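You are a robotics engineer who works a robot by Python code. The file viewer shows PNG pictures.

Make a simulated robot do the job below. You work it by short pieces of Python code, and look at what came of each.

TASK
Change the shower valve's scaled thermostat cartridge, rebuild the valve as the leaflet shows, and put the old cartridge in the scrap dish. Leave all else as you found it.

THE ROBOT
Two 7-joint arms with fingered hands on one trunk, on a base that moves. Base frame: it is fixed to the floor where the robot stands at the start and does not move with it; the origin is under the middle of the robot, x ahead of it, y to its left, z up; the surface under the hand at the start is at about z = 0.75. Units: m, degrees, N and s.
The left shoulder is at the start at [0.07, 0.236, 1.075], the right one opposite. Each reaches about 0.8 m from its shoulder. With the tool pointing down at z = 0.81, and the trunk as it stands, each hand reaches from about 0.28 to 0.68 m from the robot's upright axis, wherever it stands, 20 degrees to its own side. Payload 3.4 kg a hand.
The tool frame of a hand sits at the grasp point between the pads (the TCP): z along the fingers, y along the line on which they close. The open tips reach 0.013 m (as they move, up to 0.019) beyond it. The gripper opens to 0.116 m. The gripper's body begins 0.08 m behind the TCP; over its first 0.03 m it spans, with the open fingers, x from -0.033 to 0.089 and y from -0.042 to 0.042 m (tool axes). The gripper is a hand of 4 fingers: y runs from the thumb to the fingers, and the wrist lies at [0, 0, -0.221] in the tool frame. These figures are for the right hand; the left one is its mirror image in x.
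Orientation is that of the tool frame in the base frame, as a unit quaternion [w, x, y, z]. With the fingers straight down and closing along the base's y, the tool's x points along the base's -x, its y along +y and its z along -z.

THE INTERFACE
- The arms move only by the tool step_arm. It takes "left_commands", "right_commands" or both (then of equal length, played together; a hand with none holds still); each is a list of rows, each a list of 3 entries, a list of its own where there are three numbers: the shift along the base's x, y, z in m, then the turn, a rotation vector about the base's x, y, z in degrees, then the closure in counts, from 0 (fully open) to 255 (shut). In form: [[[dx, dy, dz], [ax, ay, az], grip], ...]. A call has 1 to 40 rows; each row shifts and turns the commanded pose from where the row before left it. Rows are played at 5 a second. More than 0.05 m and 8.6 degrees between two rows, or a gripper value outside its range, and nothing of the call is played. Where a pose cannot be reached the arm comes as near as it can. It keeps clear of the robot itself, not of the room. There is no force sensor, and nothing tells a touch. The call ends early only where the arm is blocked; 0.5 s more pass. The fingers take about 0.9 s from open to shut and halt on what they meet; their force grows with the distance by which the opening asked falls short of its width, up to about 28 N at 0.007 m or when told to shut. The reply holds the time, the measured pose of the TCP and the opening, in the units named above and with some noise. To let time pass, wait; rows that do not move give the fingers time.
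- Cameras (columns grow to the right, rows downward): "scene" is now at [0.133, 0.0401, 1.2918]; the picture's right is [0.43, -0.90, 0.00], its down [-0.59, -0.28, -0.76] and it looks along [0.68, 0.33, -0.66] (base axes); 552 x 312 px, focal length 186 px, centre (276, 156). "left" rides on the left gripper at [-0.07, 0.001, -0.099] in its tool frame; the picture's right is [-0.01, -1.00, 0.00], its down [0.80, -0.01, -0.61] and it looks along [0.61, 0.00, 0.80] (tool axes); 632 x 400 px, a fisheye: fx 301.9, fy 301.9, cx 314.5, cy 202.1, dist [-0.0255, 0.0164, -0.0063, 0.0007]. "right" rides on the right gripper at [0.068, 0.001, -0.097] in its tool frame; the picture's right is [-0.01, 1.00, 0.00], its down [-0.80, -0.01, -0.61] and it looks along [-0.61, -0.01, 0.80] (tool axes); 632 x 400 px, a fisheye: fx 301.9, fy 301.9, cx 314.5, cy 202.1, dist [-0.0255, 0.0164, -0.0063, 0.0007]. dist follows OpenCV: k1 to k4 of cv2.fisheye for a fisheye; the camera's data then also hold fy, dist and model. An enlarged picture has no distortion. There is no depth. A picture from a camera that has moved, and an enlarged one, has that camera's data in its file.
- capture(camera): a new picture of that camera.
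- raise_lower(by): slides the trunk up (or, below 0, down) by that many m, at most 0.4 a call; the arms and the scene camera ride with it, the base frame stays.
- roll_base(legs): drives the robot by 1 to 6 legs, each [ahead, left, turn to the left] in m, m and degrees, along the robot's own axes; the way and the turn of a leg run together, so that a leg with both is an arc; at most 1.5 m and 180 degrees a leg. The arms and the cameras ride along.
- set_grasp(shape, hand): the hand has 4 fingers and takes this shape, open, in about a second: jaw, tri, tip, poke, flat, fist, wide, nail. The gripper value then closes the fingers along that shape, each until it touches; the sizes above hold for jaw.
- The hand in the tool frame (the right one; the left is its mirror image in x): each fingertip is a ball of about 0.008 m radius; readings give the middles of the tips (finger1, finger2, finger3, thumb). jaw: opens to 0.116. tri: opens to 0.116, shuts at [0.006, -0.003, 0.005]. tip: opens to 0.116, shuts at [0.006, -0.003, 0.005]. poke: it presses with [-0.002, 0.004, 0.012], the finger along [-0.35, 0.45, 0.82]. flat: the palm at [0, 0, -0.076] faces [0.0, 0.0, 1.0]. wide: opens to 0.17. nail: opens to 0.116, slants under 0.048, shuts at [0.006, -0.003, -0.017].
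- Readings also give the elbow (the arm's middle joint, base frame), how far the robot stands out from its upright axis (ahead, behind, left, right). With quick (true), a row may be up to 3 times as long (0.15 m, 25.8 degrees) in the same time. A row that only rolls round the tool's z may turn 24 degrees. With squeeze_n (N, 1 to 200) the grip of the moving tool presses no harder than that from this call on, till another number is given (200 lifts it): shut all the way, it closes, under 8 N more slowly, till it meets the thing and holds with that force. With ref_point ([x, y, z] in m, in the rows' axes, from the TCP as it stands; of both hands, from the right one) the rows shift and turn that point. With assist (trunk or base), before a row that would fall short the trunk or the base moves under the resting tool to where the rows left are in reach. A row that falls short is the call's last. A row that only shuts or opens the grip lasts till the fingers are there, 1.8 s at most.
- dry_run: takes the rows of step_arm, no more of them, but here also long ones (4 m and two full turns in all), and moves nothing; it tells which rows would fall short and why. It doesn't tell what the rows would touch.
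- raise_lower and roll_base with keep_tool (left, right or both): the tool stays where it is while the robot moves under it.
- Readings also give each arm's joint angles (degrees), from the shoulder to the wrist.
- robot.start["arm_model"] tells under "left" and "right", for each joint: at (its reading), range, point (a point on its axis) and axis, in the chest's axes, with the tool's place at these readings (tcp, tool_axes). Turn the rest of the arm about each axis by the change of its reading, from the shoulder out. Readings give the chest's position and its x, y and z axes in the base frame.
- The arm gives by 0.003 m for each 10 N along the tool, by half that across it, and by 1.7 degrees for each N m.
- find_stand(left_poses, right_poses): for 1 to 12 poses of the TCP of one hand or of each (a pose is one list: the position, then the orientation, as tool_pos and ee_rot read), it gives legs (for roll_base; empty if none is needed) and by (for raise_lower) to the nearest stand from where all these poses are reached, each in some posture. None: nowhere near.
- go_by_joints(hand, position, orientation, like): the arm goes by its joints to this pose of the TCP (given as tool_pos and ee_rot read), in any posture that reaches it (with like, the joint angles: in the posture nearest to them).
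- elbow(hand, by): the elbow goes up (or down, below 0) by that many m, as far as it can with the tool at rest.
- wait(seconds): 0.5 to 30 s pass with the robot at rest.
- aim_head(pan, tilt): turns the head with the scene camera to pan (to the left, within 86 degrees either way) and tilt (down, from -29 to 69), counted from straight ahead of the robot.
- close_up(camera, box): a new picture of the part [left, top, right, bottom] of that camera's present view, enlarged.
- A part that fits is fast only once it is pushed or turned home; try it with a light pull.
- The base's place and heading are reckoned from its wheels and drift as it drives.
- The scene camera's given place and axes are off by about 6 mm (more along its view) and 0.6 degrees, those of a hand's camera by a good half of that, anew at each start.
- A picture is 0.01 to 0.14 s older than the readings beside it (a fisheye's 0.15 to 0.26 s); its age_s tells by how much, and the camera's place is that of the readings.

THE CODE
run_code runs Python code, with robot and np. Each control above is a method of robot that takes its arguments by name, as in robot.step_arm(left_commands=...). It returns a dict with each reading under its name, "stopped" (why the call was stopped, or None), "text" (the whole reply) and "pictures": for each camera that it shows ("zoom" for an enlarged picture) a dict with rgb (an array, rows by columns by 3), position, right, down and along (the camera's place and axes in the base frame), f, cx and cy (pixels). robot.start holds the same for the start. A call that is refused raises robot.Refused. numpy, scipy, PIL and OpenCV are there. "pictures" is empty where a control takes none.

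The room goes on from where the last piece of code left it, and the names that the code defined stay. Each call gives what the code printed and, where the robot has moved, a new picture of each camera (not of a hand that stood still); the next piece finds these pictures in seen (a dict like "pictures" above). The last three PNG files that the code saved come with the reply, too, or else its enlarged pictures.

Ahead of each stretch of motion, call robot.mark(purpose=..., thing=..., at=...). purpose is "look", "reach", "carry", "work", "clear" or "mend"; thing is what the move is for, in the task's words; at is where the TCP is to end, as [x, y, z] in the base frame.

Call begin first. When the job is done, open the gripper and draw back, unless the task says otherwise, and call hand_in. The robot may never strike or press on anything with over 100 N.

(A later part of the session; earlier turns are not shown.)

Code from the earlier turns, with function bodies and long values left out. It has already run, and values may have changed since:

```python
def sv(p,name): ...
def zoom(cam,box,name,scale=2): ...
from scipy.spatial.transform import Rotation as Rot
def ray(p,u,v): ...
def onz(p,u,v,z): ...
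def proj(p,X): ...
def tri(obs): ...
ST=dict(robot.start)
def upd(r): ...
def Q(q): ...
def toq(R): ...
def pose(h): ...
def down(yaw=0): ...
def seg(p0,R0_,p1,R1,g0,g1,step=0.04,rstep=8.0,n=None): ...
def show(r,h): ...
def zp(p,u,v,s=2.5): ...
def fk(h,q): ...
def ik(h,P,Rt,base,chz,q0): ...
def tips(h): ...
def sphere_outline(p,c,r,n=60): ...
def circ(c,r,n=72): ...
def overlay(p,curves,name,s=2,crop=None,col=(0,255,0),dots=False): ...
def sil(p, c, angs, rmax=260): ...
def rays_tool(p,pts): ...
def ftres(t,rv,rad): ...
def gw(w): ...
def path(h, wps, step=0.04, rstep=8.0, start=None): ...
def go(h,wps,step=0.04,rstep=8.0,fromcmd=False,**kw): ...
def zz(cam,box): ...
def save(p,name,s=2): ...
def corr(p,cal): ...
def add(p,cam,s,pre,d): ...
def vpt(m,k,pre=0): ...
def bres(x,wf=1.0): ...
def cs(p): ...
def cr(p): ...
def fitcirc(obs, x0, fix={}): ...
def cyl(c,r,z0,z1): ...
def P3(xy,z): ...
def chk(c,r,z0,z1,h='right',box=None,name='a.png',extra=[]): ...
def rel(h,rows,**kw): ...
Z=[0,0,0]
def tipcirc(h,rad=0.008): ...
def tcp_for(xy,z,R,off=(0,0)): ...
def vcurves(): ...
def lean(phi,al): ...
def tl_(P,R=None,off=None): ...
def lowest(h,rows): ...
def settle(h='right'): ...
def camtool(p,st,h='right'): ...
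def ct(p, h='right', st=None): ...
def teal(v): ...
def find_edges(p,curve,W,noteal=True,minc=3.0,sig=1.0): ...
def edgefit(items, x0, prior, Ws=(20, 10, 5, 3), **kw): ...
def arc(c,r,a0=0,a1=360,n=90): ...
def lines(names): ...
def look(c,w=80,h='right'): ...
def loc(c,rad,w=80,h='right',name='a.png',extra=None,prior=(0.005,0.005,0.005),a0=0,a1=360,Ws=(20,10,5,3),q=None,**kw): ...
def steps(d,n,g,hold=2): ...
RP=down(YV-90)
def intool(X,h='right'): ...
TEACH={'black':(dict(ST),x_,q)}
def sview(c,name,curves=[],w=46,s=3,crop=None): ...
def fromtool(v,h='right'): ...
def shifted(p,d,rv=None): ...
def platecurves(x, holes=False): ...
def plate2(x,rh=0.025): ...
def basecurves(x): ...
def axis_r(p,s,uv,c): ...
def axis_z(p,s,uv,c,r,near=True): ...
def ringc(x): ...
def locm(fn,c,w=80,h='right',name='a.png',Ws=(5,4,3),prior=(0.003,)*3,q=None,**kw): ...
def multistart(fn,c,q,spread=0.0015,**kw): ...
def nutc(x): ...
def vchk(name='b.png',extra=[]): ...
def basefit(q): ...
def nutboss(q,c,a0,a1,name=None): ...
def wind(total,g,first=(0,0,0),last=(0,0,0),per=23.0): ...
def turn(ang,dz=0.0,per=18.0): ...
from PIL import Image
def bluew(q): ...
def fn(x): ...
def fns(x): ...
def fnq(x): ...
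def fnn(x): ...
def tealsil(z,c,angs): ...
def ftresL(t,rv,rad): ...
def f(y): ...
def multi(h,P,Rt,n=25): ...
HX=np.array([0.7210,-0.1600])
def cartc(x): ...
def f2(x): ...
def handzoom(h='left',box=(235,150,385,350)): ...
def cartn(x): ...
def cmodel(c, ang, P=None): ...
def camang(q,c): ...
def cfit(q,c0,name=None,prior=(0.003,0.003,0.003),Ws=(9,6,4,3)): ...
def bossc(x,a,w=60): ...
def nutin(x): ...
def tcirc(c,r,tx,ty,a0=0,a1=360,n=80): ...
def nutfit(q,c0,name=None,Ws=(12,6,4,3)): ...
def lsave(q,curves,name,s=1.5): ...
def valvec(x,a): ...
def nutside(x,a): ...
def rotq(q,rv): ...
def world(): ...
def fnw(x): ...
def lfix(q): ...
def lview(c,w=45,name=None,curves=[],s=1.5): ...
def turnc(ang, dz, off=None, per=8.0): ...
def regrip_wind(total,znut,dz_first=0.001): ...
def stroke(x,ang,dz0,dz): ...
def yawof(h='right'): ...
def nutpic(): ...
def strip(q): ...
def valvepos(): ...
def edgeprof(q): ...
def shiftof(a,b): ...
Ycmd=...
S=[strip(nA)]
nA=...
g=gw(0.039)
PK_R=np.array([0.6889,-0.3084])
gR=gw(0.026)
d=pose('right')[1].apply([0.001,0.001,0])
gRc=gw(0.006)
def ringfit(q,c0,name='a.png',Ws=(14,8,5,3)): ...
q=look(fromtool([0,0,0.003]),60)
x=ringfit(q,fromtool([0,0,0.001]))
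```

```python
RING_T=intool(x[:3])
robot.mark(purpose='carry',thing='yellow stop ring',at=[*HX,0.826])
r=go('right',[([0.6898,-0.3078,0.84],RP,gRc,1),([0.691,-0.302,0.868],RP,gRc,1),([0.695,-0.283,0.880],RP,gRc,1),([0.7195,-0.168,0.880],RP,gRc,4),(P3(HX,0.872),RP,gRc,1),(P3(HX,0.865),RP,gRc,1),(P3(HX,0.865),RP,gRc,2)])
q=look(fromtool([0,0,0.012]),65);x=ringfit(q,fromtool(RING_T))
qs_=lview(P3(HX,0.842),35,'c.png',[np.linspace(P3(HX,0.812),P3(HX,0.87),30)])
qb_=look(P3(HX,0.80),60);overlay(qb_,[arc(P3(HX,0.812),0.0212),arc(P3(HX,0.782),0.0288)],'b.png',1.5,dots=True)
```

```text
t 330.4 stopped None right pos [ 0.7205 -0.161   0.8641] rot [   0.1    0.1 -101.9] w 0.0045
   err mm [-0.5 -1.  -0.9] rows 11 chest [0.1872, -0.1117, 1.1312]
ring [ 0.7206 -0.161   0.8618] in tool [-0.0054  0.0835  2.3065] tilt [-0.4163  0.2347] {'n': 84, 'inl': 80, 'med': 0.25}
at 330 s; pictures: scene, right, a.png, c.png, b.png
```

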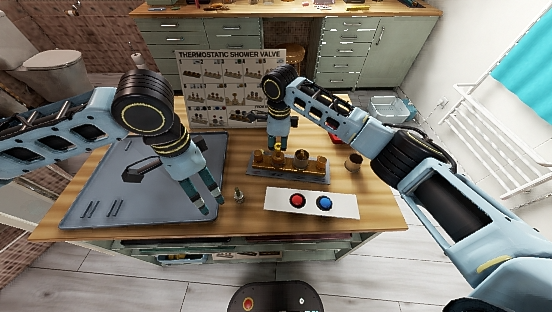

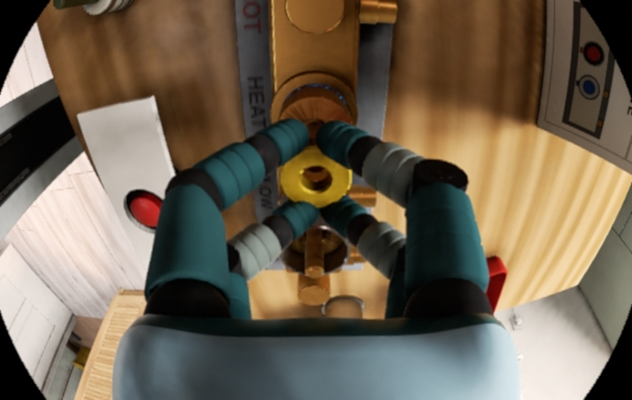

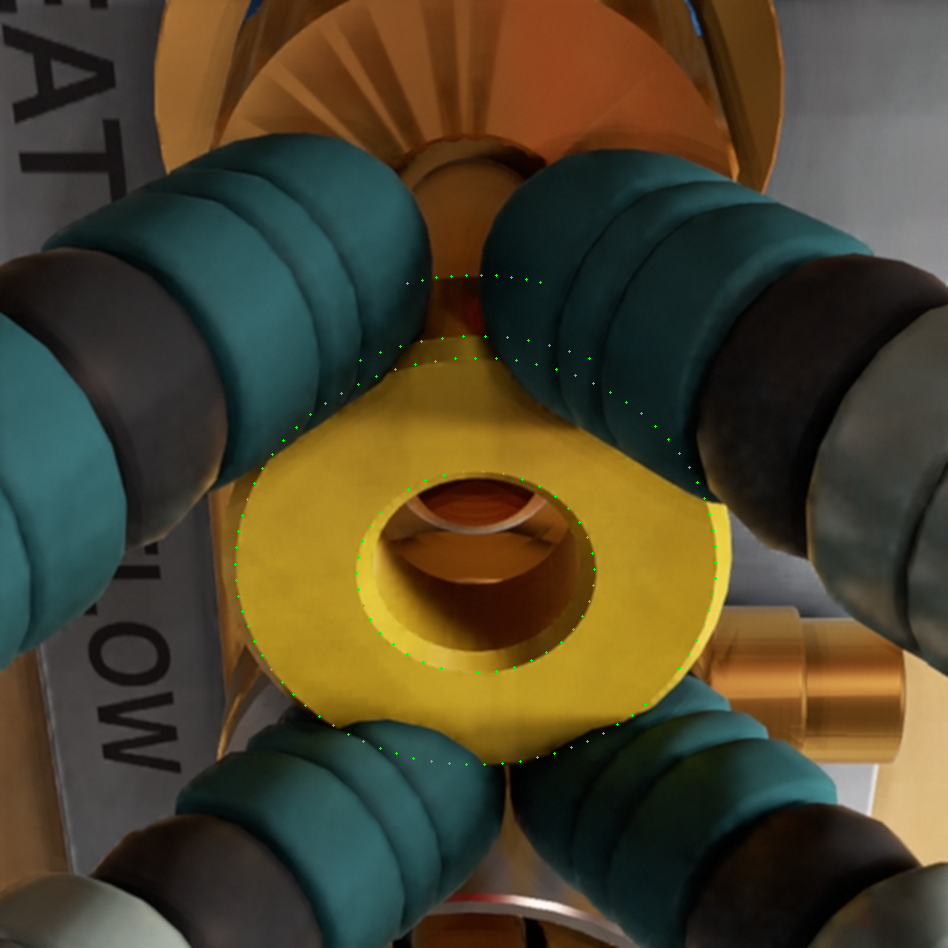

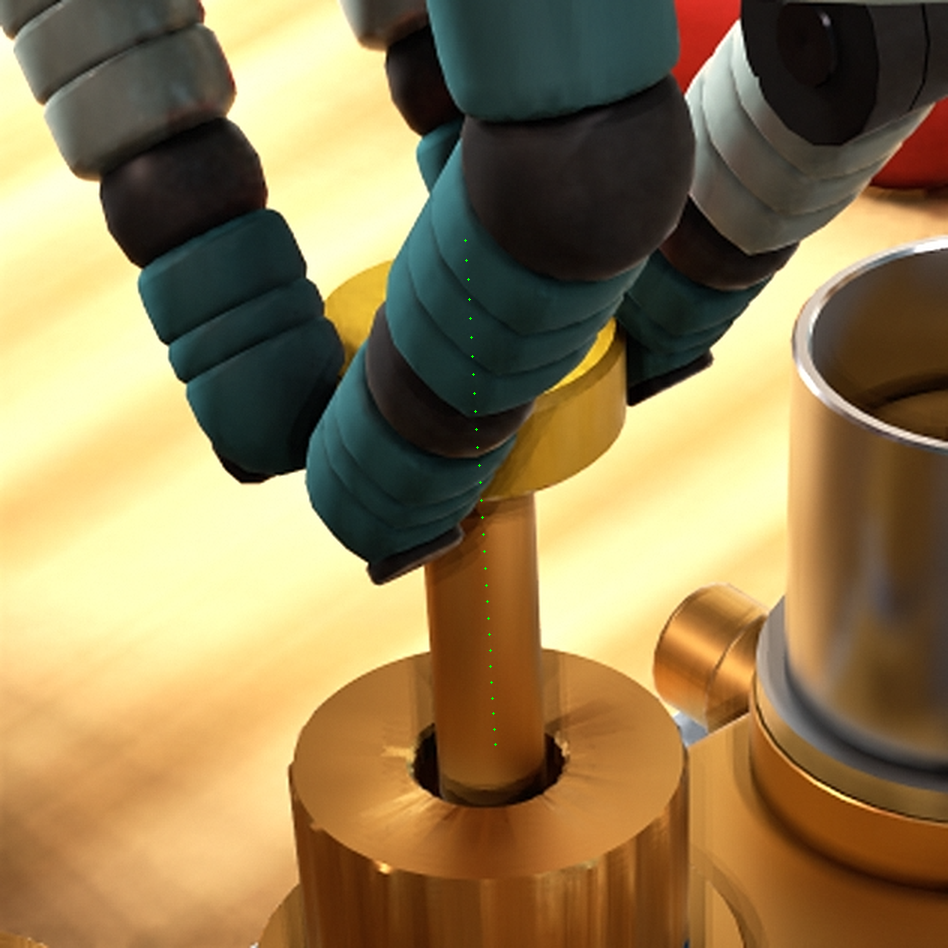

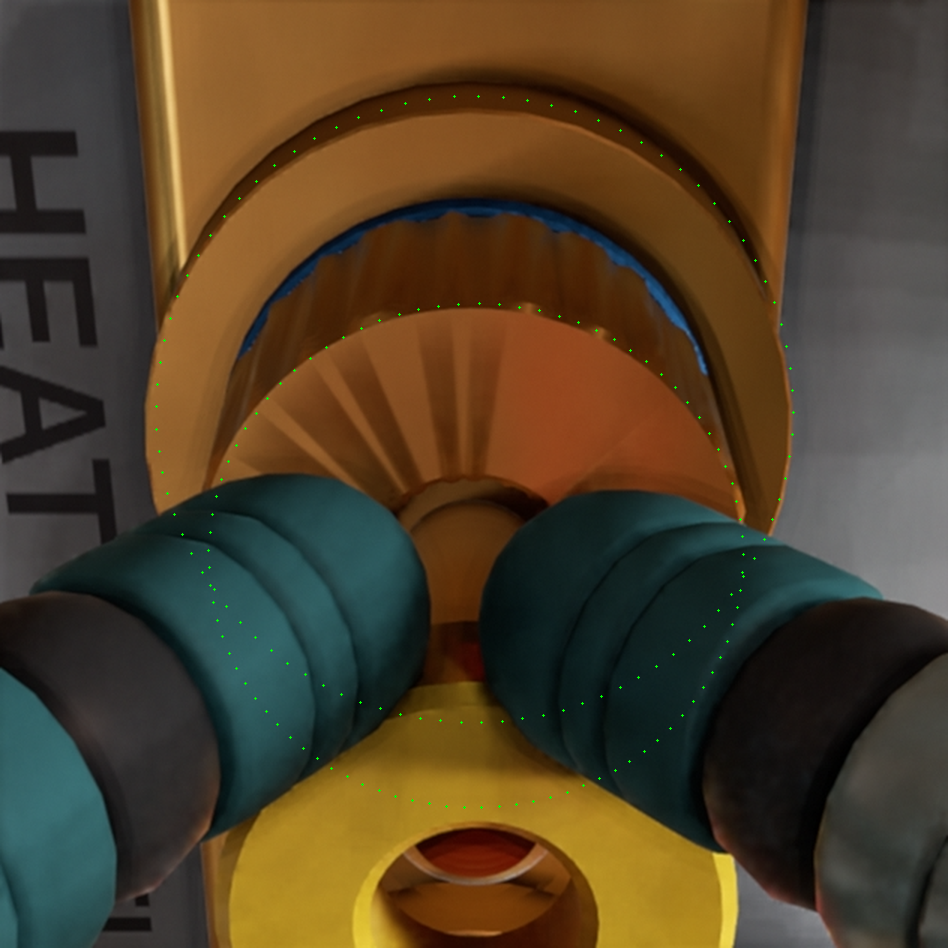

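```python
r=rel('right',[[[0,0.0002,-0.003],Z,gRc]]+[[[0,0,-0.003],Z,gRc]]*3+[[[0,0,-0.006],Z,gRc]]*3+[[[0,0,-0.004],Z,gRc]]+[[Z,Z,gRc]]*2)
print(ST['right_fingertips'])
q=look(fromtool([0,0,0.0]),65);x=ringfit(q,fromtool([0,0,0.002]))
qs_=lview(P3(HX,0.825),35,'c.png',[])
```

```text
t 332.5 stopped None right pos [ 0.7197 -0.1596  0.8313] rot [   0.1    0.1 -101.9] w 0.0052
[[0.0186, 0.0101, 0.0048], [-0.0186, 0.0094, 0.0049], [-0.0188, -0.0109, 0.0036], [0.019, -0.0102, 0.0038]]
ring [ 0.7198 -0.1606  0.8262] in tool [-1.0014  0.3037  5.131 ] tilt [-2.1259 -6.0995] {'n': 69, 'inl': 66, 'med': 0.19}
at 333 s; pictures: scene, right, a.png, c.png
```

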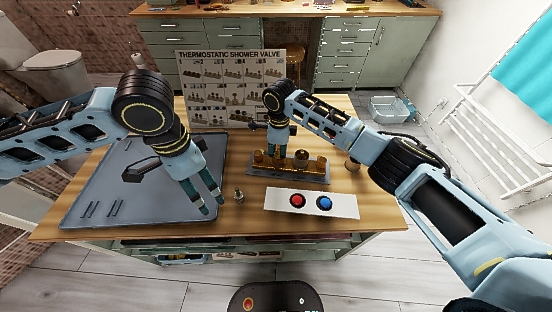

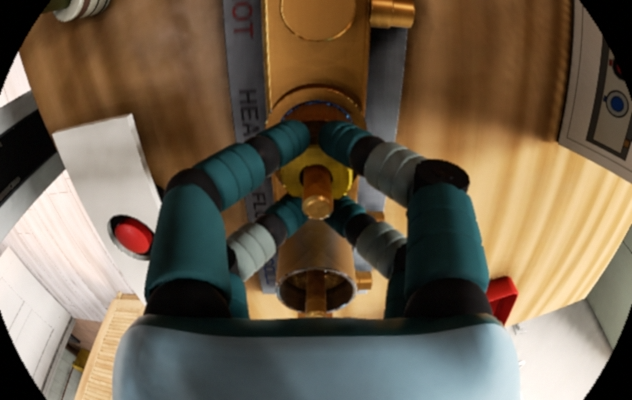

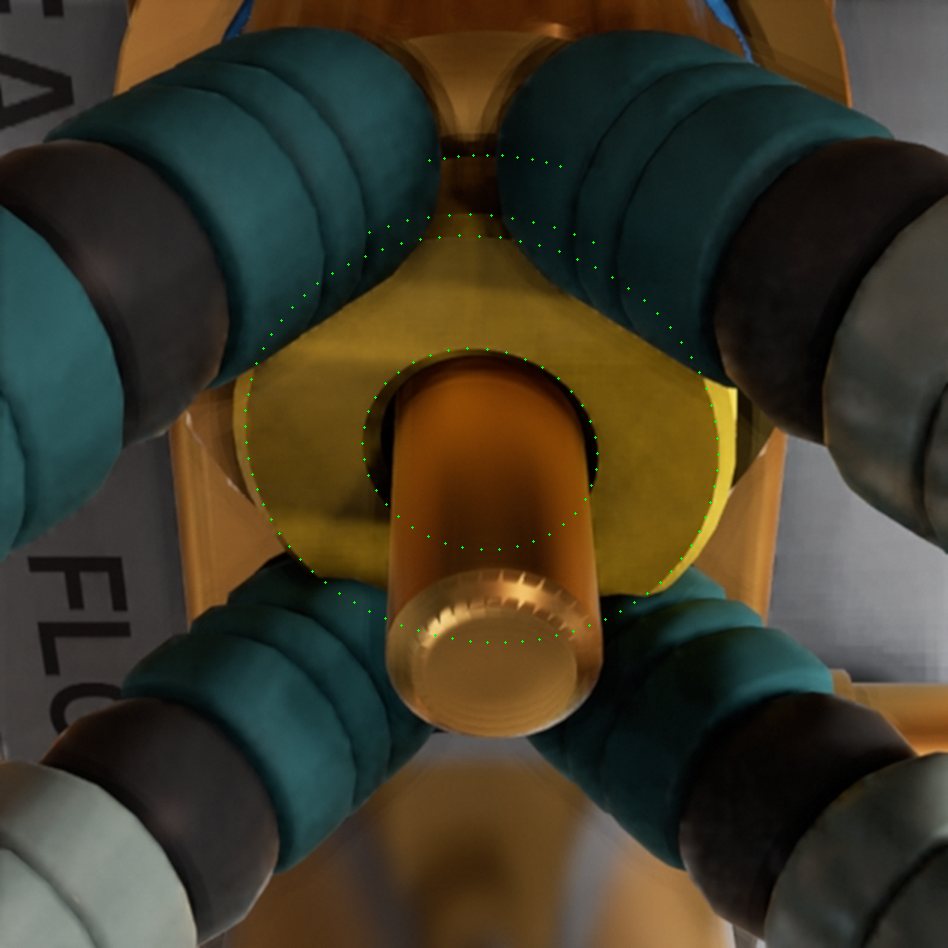

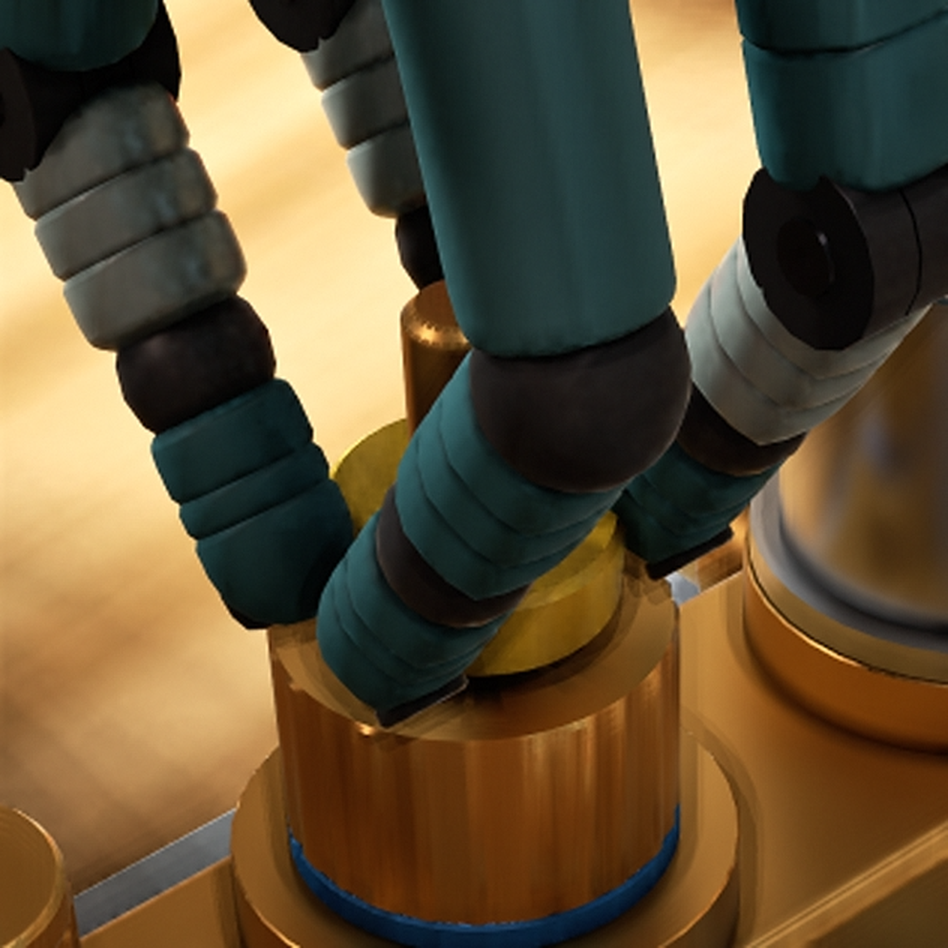

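```python
robot.mark(purpose='work',thing='yellow stop ring (push home)',at=[*HX,0.830])
gq=gw(0.02)
r=rel('right',[[Z,Z,gw(0.013)],[[0.0005,-0.0005,0.002],Z,gq],[[0,0,0.009],Z,gq],[Z,Z,gq],[Z,Z,gq]])
q=look(P3(HX,0.82),65);x=ringfit(q,P3(HX,0.8245))
a=camang(q,P3(HX,0.8));xn,inf=edgefit([(q,lambda y:[arc(y,0.0212,a-35,a+35,30)])],[x[0],x[1],x[2]-0.0105],[0.0003,0.0003,0.003],Ws=(8,5,3));print('nut top',xn,(x[:3]-xn)*1000,inf)
qs_=lview(P3(HX,0.822),25,'c.png',[]);qR0=qs_
```

```text
t 334.1 stopped None right pos [ 0.7208 -0.1611  0.843 ] rot [   0.1    0.1 -101.9] w 0.0209
ring [ 0.7208 -0.1603  0.8259] in tool [ 0.7054 -0.1101 17.1028] tilt [-0.676   1.4185] {'n': 103, 'inl': 86, 'med': 0.47}
nut top [ 0.7208 -0.1584  0.818 ] [ 0.018  -1.9373  7.9214] {'n': 20, 'inl': 19, 'med': 0.26}
at 334 s; pictures: scene, right, a.png, c.png
```

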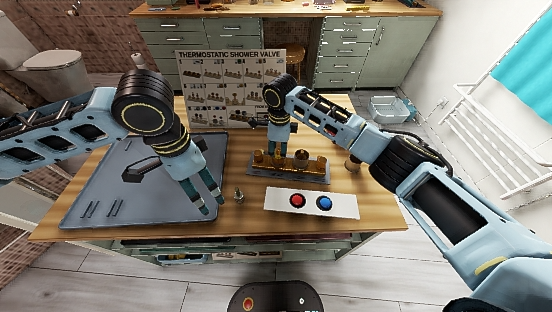

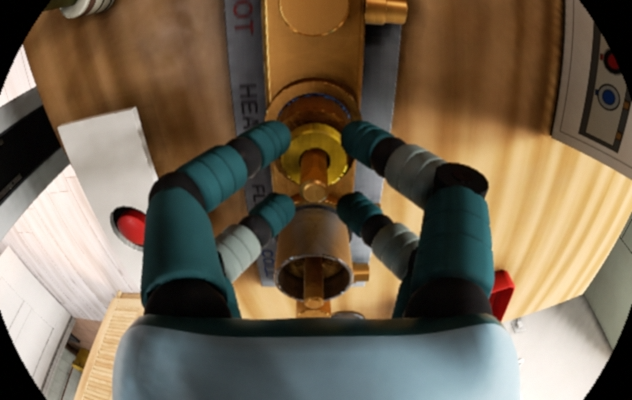

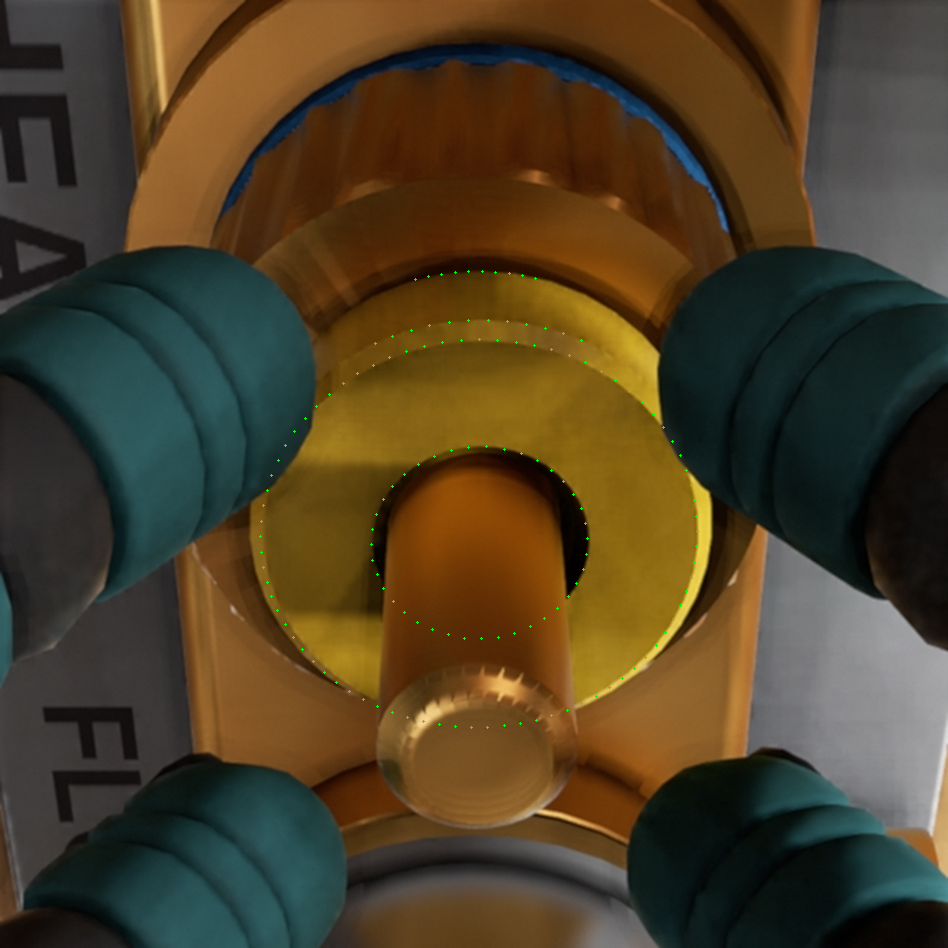

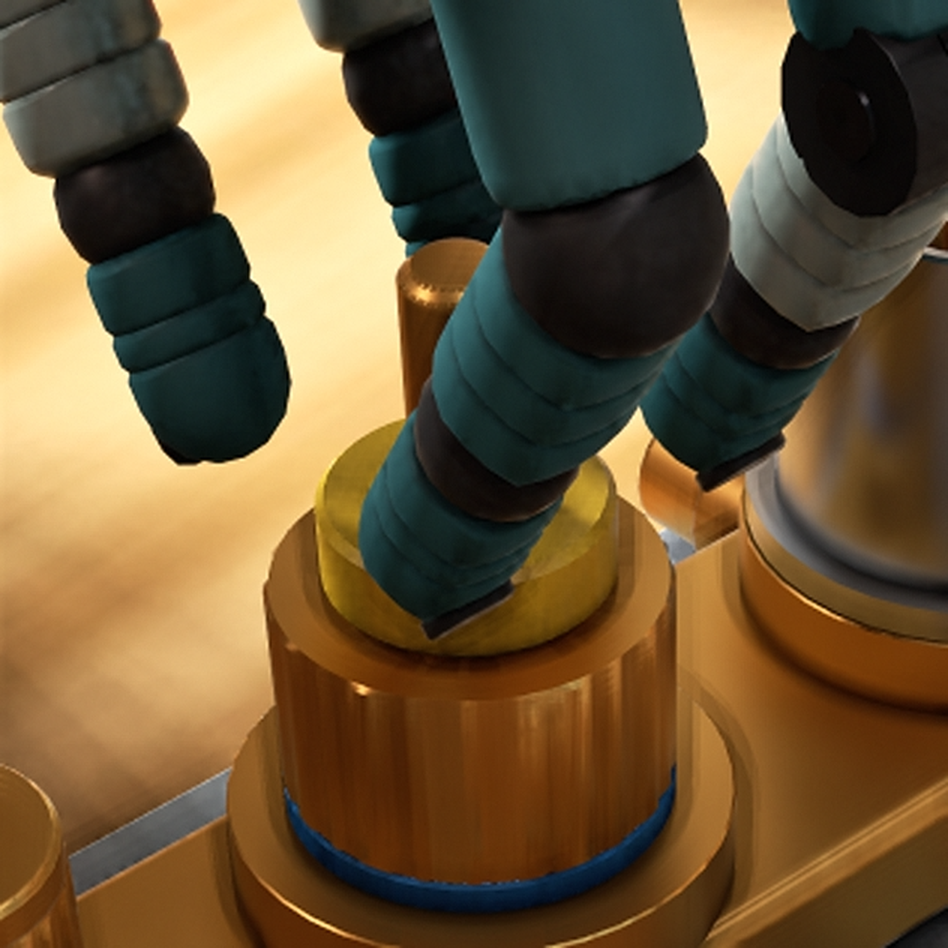

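```python
gP=gw(0.001)
r=rel('right',[[[0,0.0005,0],Z,gP],[Z,Z,gP]]+[[[0,0,-0.003],Z,gP]]*4+[[Z,Z,gP]]*2,squeeze_n=12)
print(ST['right_fingertips'])
q=look(P3(HX,0.82),65);x=ringfit(q,P3(HX,0.8245))
qs_=lview(P3(HX,0.822),25);Image.fromarray(np.hstack([qR0['rgb'][::-1,::-1],qs_['rgb'][::-1,::-1]])).resize((1896,948),Image.LANCZOS).save('c.png')
```

```text
t 337.2 stopped None right pos [ 0.7198 -0.1602  0.8337] rot [   0.1    0.1 -101.9] w 0.0
[[0.0196, 0.0077, 0.0041], [-0.019, 0.0057, 0.0048], [-0.0184, -0.0068, 0.0045], [0.0196, -0.0037, 0.0039]]
ring [ 0.7204 -0.1579  0.8267] in tool [2.363  0.1277 7.0336] tilt [ 0.9142 -1.216 ] {'n': 45, 'inl': 36, 'med': 0.45}
at 337 s; pictures: scene, right, a.png, c.png
```

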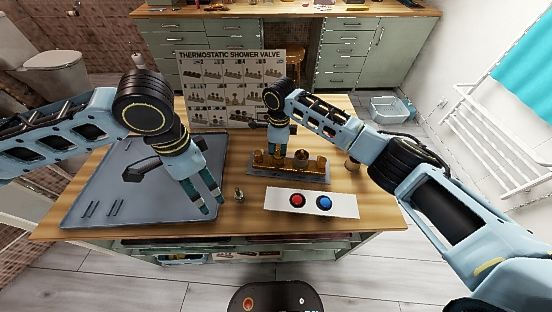

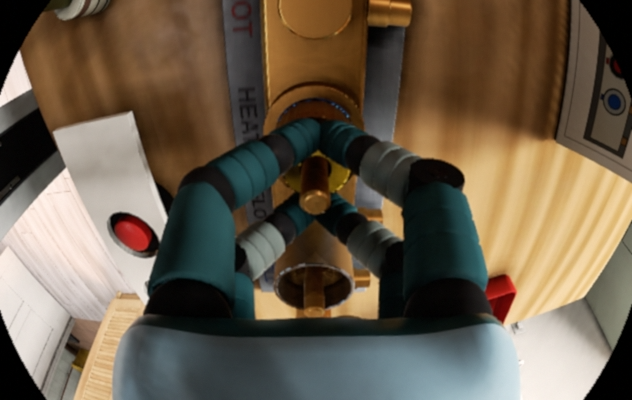

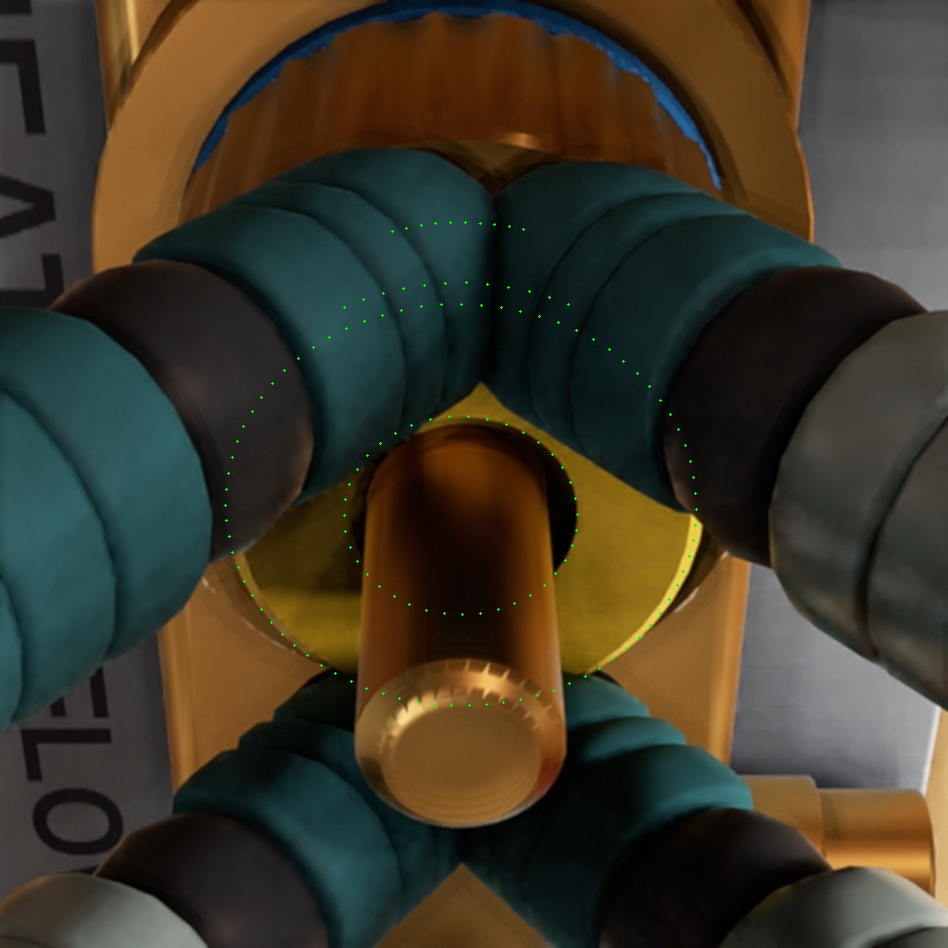

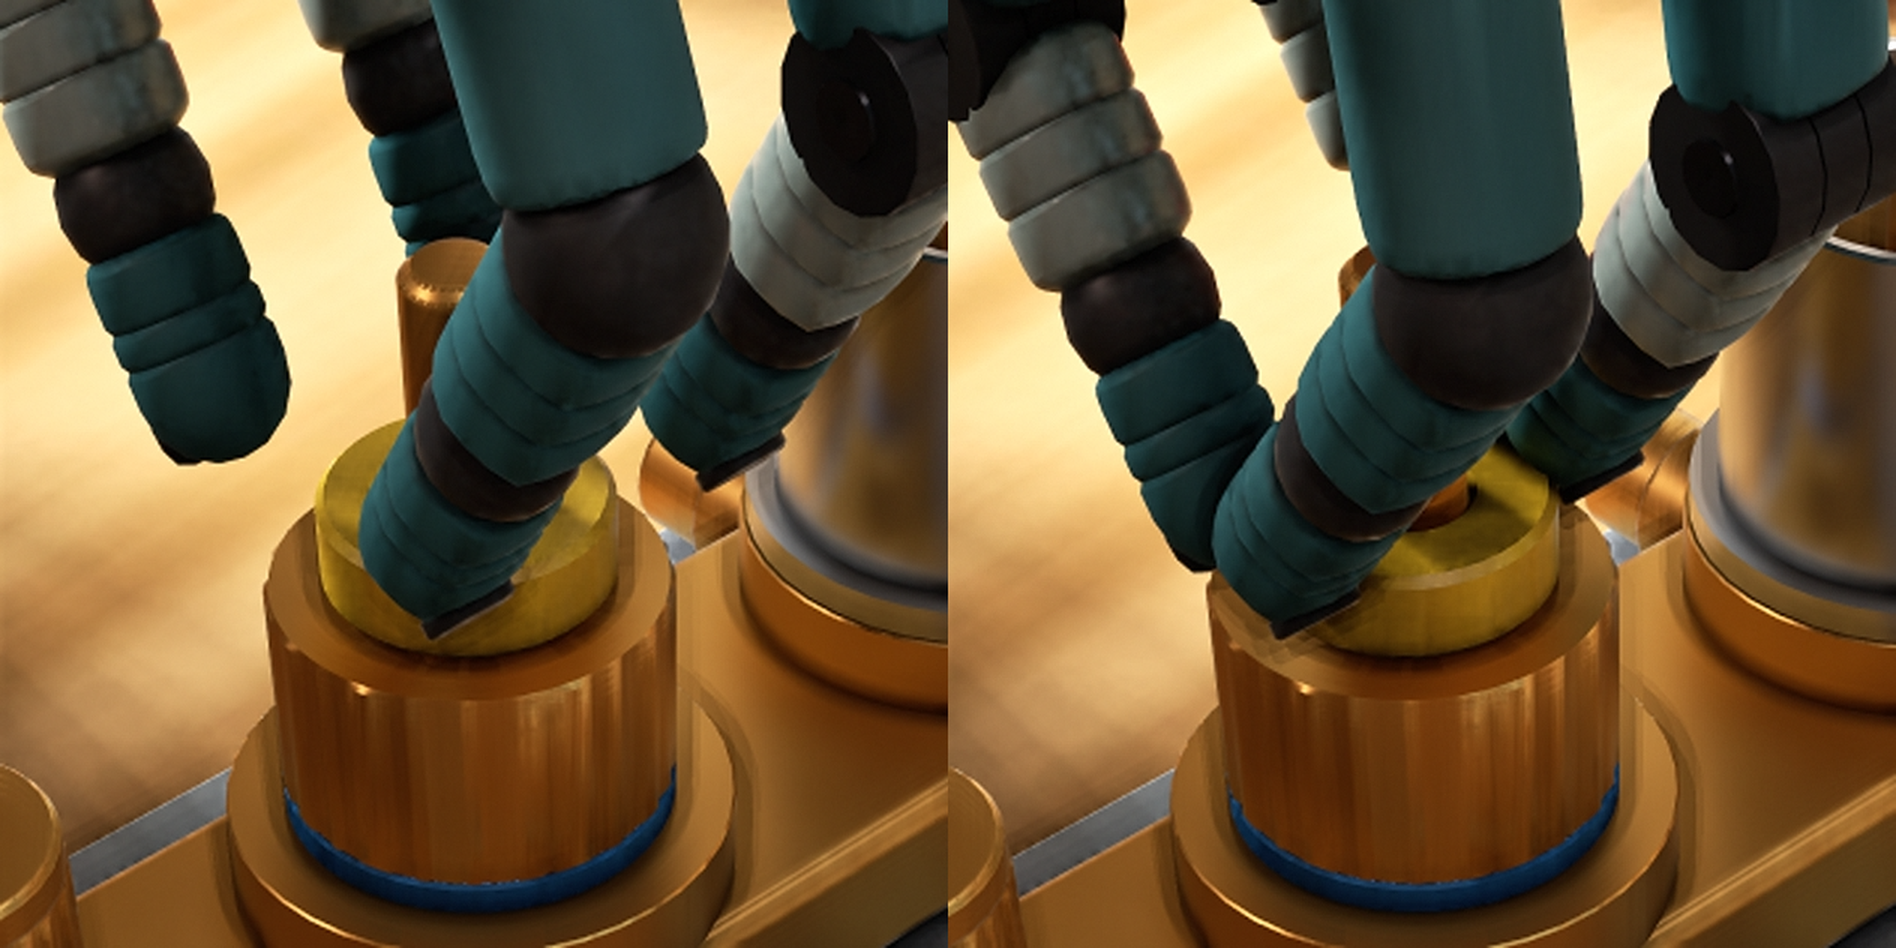

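```python
r=rel('right',[[[0,0,-0.0015],Z,gP]]*2+[[Z,Z,gP]]*2)
qR1=lview(P3(HX,0.822),25)
r=rel('right',[[[0,0,0.004],Z,gP],[[0,0,0.002],Z,gw(0.012)],[[0,0,0.006],Z,gw(0.03)],[[0,0,0.008],Z,gw(0.04)],[Z,Z,gw(0.04)],[Z,Z,gw(0.04)]])
def ringnut(q,c0,name):
    x=ringfit(q,c0,None);a=camang(q,x[:3])
    zn,inf=edgefit([(q,lambda y:[arc([x[0],x[1],y[0]],0.0212,a-18,a+18,20)])],[x[2]-0.0105],[0.003],Ws=(12,6,3));print('ring over nut mm',(x[2]-zn[0])*1000,inf)
    overlay(q,[arc([x[0],x[1],zn[0]],0.0212),tcirc(x[:3],0.0151,x[3],x[4]),tcirc(x[:3],0.0075,x[3],x[4],n=40)],name,1.5,dots=True)
q=look(P3(HX,0.82),65);ringnut(q,P3(HX,0.8252),'a.png')
ringnut(TEACH['ring'][2],TEACH['ring'][1],'b.png')
qs_=lview(P3(HX,0.822),25);Image.fromarray(np.hstack([qR1['rgb'][::-1,::-1],qs_['rgb'][::-1,::-1]])).resize((1896,948),Image.LANCZOS).save('c.png')
```

```text
t 338.1 stopped None right pos [ 0.7196 -0.1601  0.8336] rot [   0.3    0.  -101.9] w 0.0
t 339.6 stopped None right pos [ 0.7209 -0.16    0.8468] rot [   0.1    0.1 -101.8] w 0.0401
ring [ 0.7208 -0.1603  0.8227] in tool [-0.3785 -0.057  24.1081] tilt [-0.9145  0.8622] {'n': 107, 'inl': 94, 'med': 0.32}
ring over nut mm 11.88421570409659 {'n': 18, 'inl': 17, 'med': 0.21}
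ring [ 0.72   -0.1568  0.8264] in tool [ 2.8794 -1.5511 20.3706] tilt [ 4.9974 -0.1327] {'n': 73, 'inl': 55, 'med': 0.41}
ring over nut mm 11.215218992029596 {'n': 19, 'inl': 19, 'med': 0.29}
at 340 s; pictures: scene, right, a.png, b.png, c.png
```

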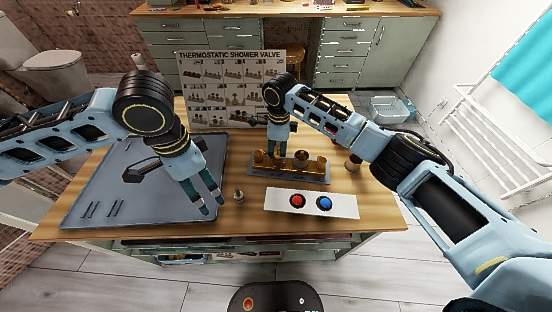

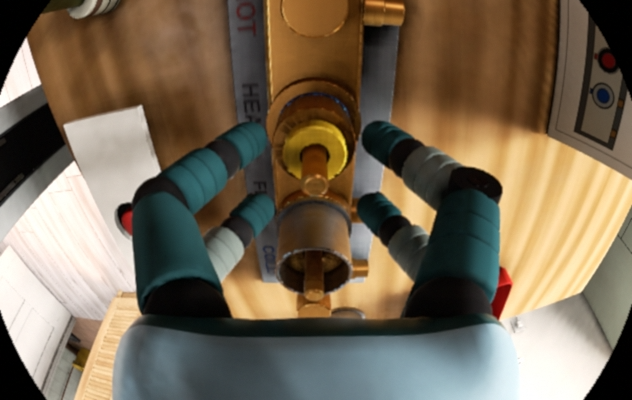

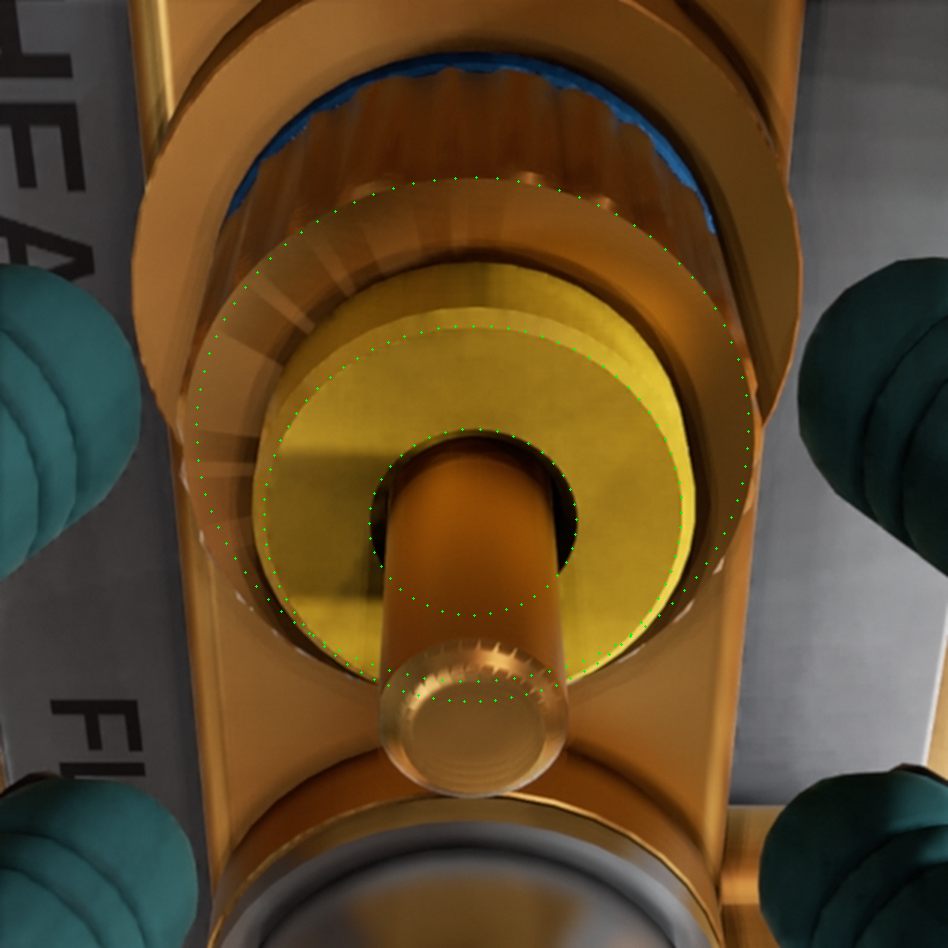

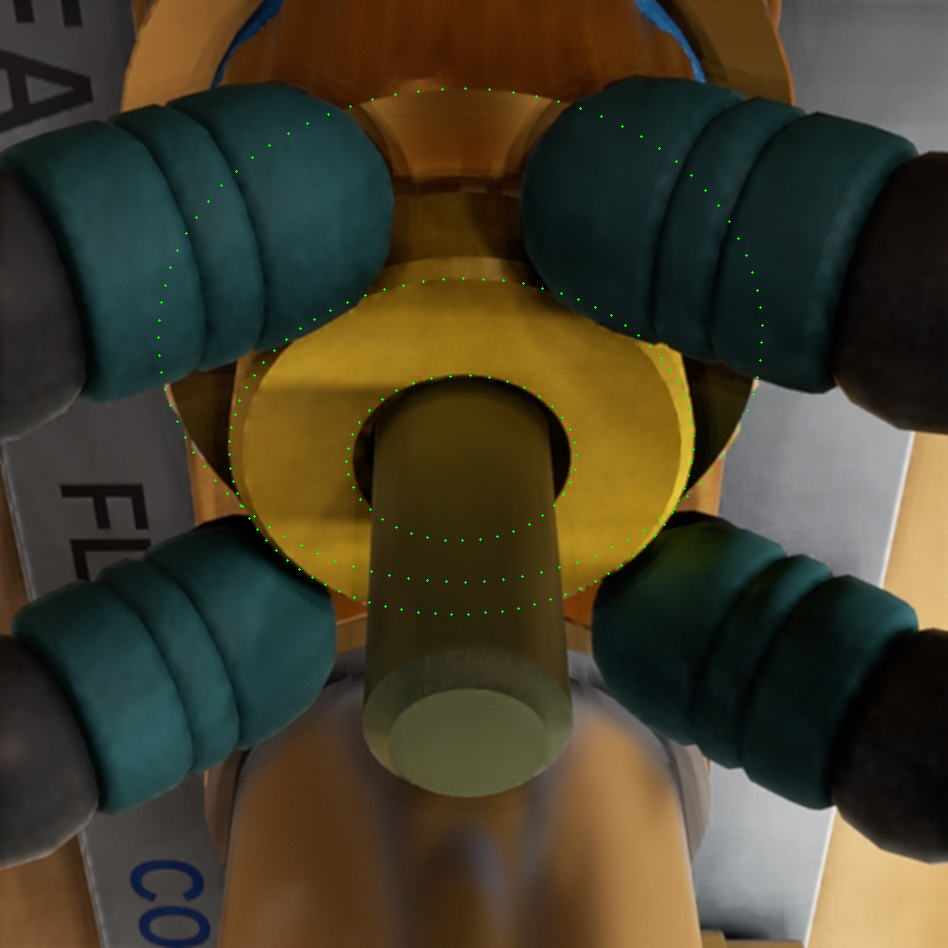

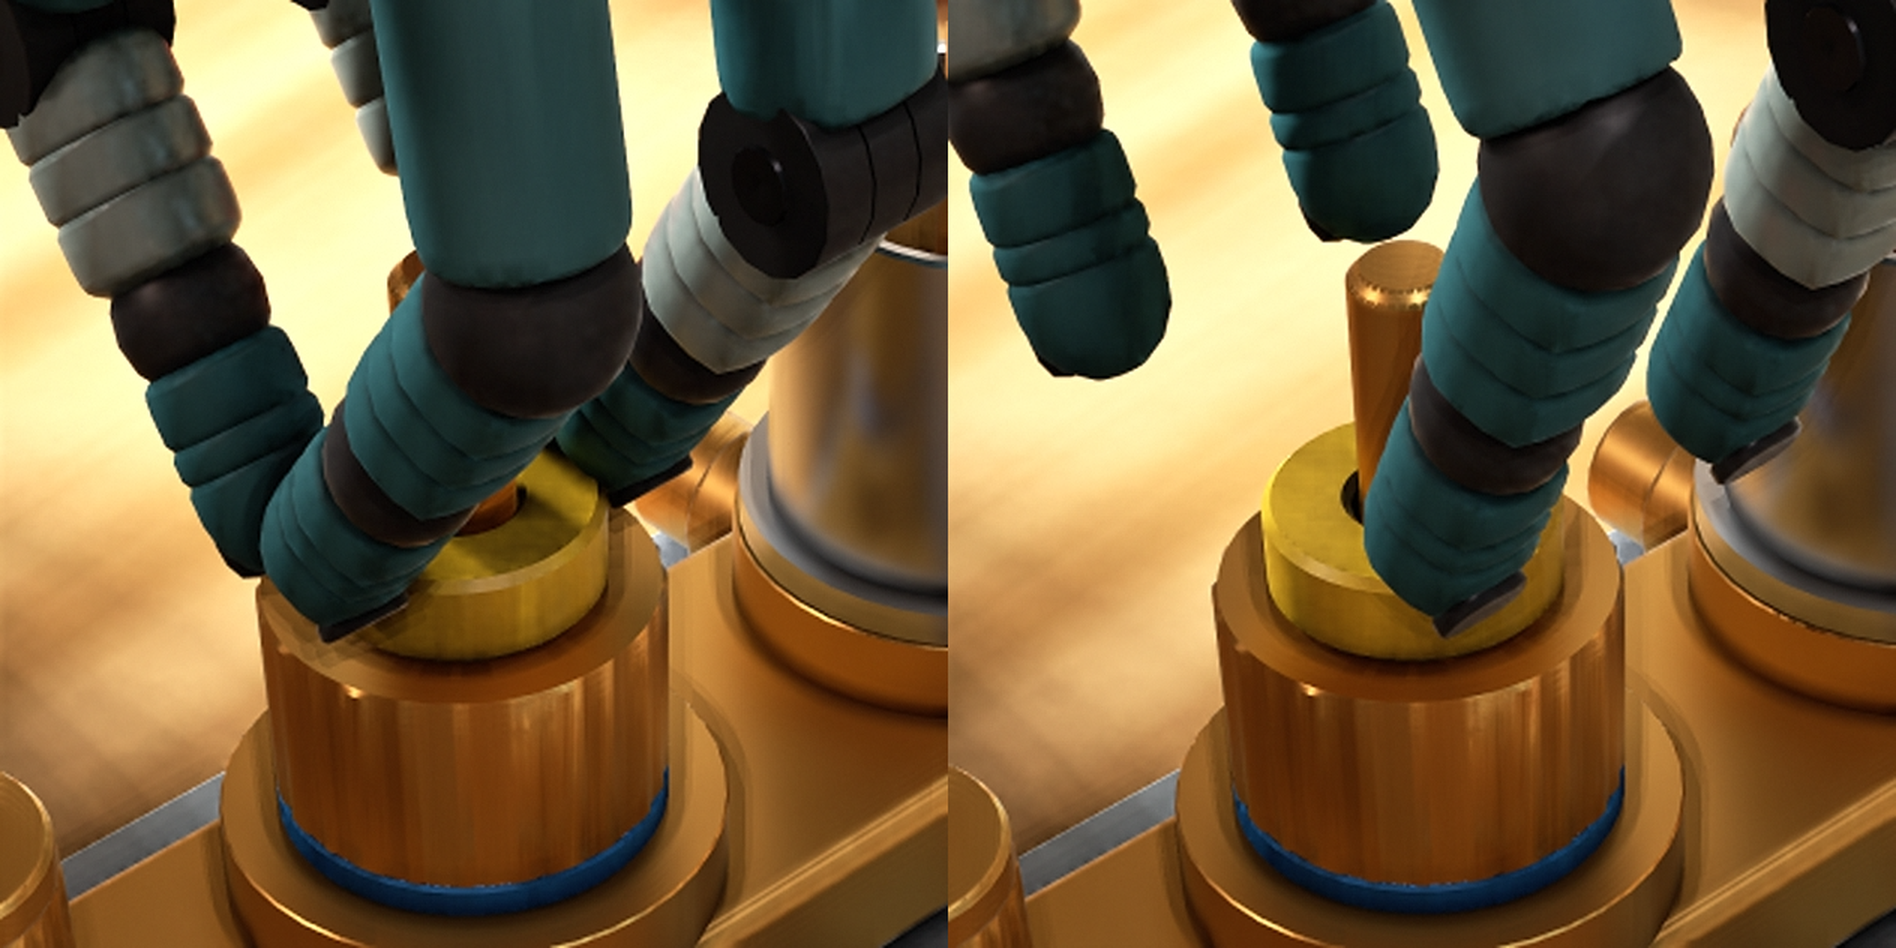

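```python
gS=gw(0.054);PK_S=np.array([0.698,-0.436])
robot.mark(purpose='reach',thing='HEAT sleeve',at=[*PK_S,0.790])
r=go('right',[([0.7205,-0.163,0.875],RP,gw(0.045),1),([0.718,-0.19,0.885],RP,gS,1),([0.702,-0.39,0.872],RP,gS,5),(P3(PK_S,0.845),RP,gS,2),(P3(PK_S,0.822),RP,gS,1),(P3(PK_S,0.822),RP,gS,2)])
q=look(P3(PK_S,0.785),80)
def slfit(q,c0,name='a.png',Ws=(14,8,5,3),tilt=0.02,w=40):
    a=camang(q,c0)
    def fn(x):
        R=Rot.from_rotvec([x[3],x[4],0]);return [tcirc(x[:3]+R.apply([0,0,-0.0004]),0.0248,x[3],x[4],a+60,a+300,70),tcirc(x[:3],0.0232,x[3],x[4],a-60,a+60,40),tcirc(x[:3]+R.apply([0,0,-0.0465]),0.028,x[3],x[4],a-w,a+w,30)]
    x,inf=edgefit([(q,fn)],[*c0,0,0],[0.002]*3+[tilt]*2,Ws=Ws)
    if name: overlay(q,fn(x),name,1.5,dots=True)
    print('sleeve',x[:3],'in tool',intool(x[:3])*1000,'tilt',np.degrees(x[3:]),inf);return x
x=slfit(q,P3(PK_S,0.799),tilt=0.002)
qh=lview(P3(HX,0.815),35,'c.png',[])
```

```text
t 342.2 stopped None right pos [ 0.6967 -0.4364  0.8217] rot [   0.3    0.4 -101.8] w 0.0542
   err mm [-1.3 -0.4 -0.3] rows 12 chest [0.1865, -0.1137, 1.1326]
sleeve [ 0.6988 -0.4379  0.7897] in tool [-1.2942  2.4732 32.0184] tilt [0.2933 1.2842] {'n': 77, 'inl': 54, 'med': 0.63}
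at 342 s; pictures: scene, right, a.png, c.png
```

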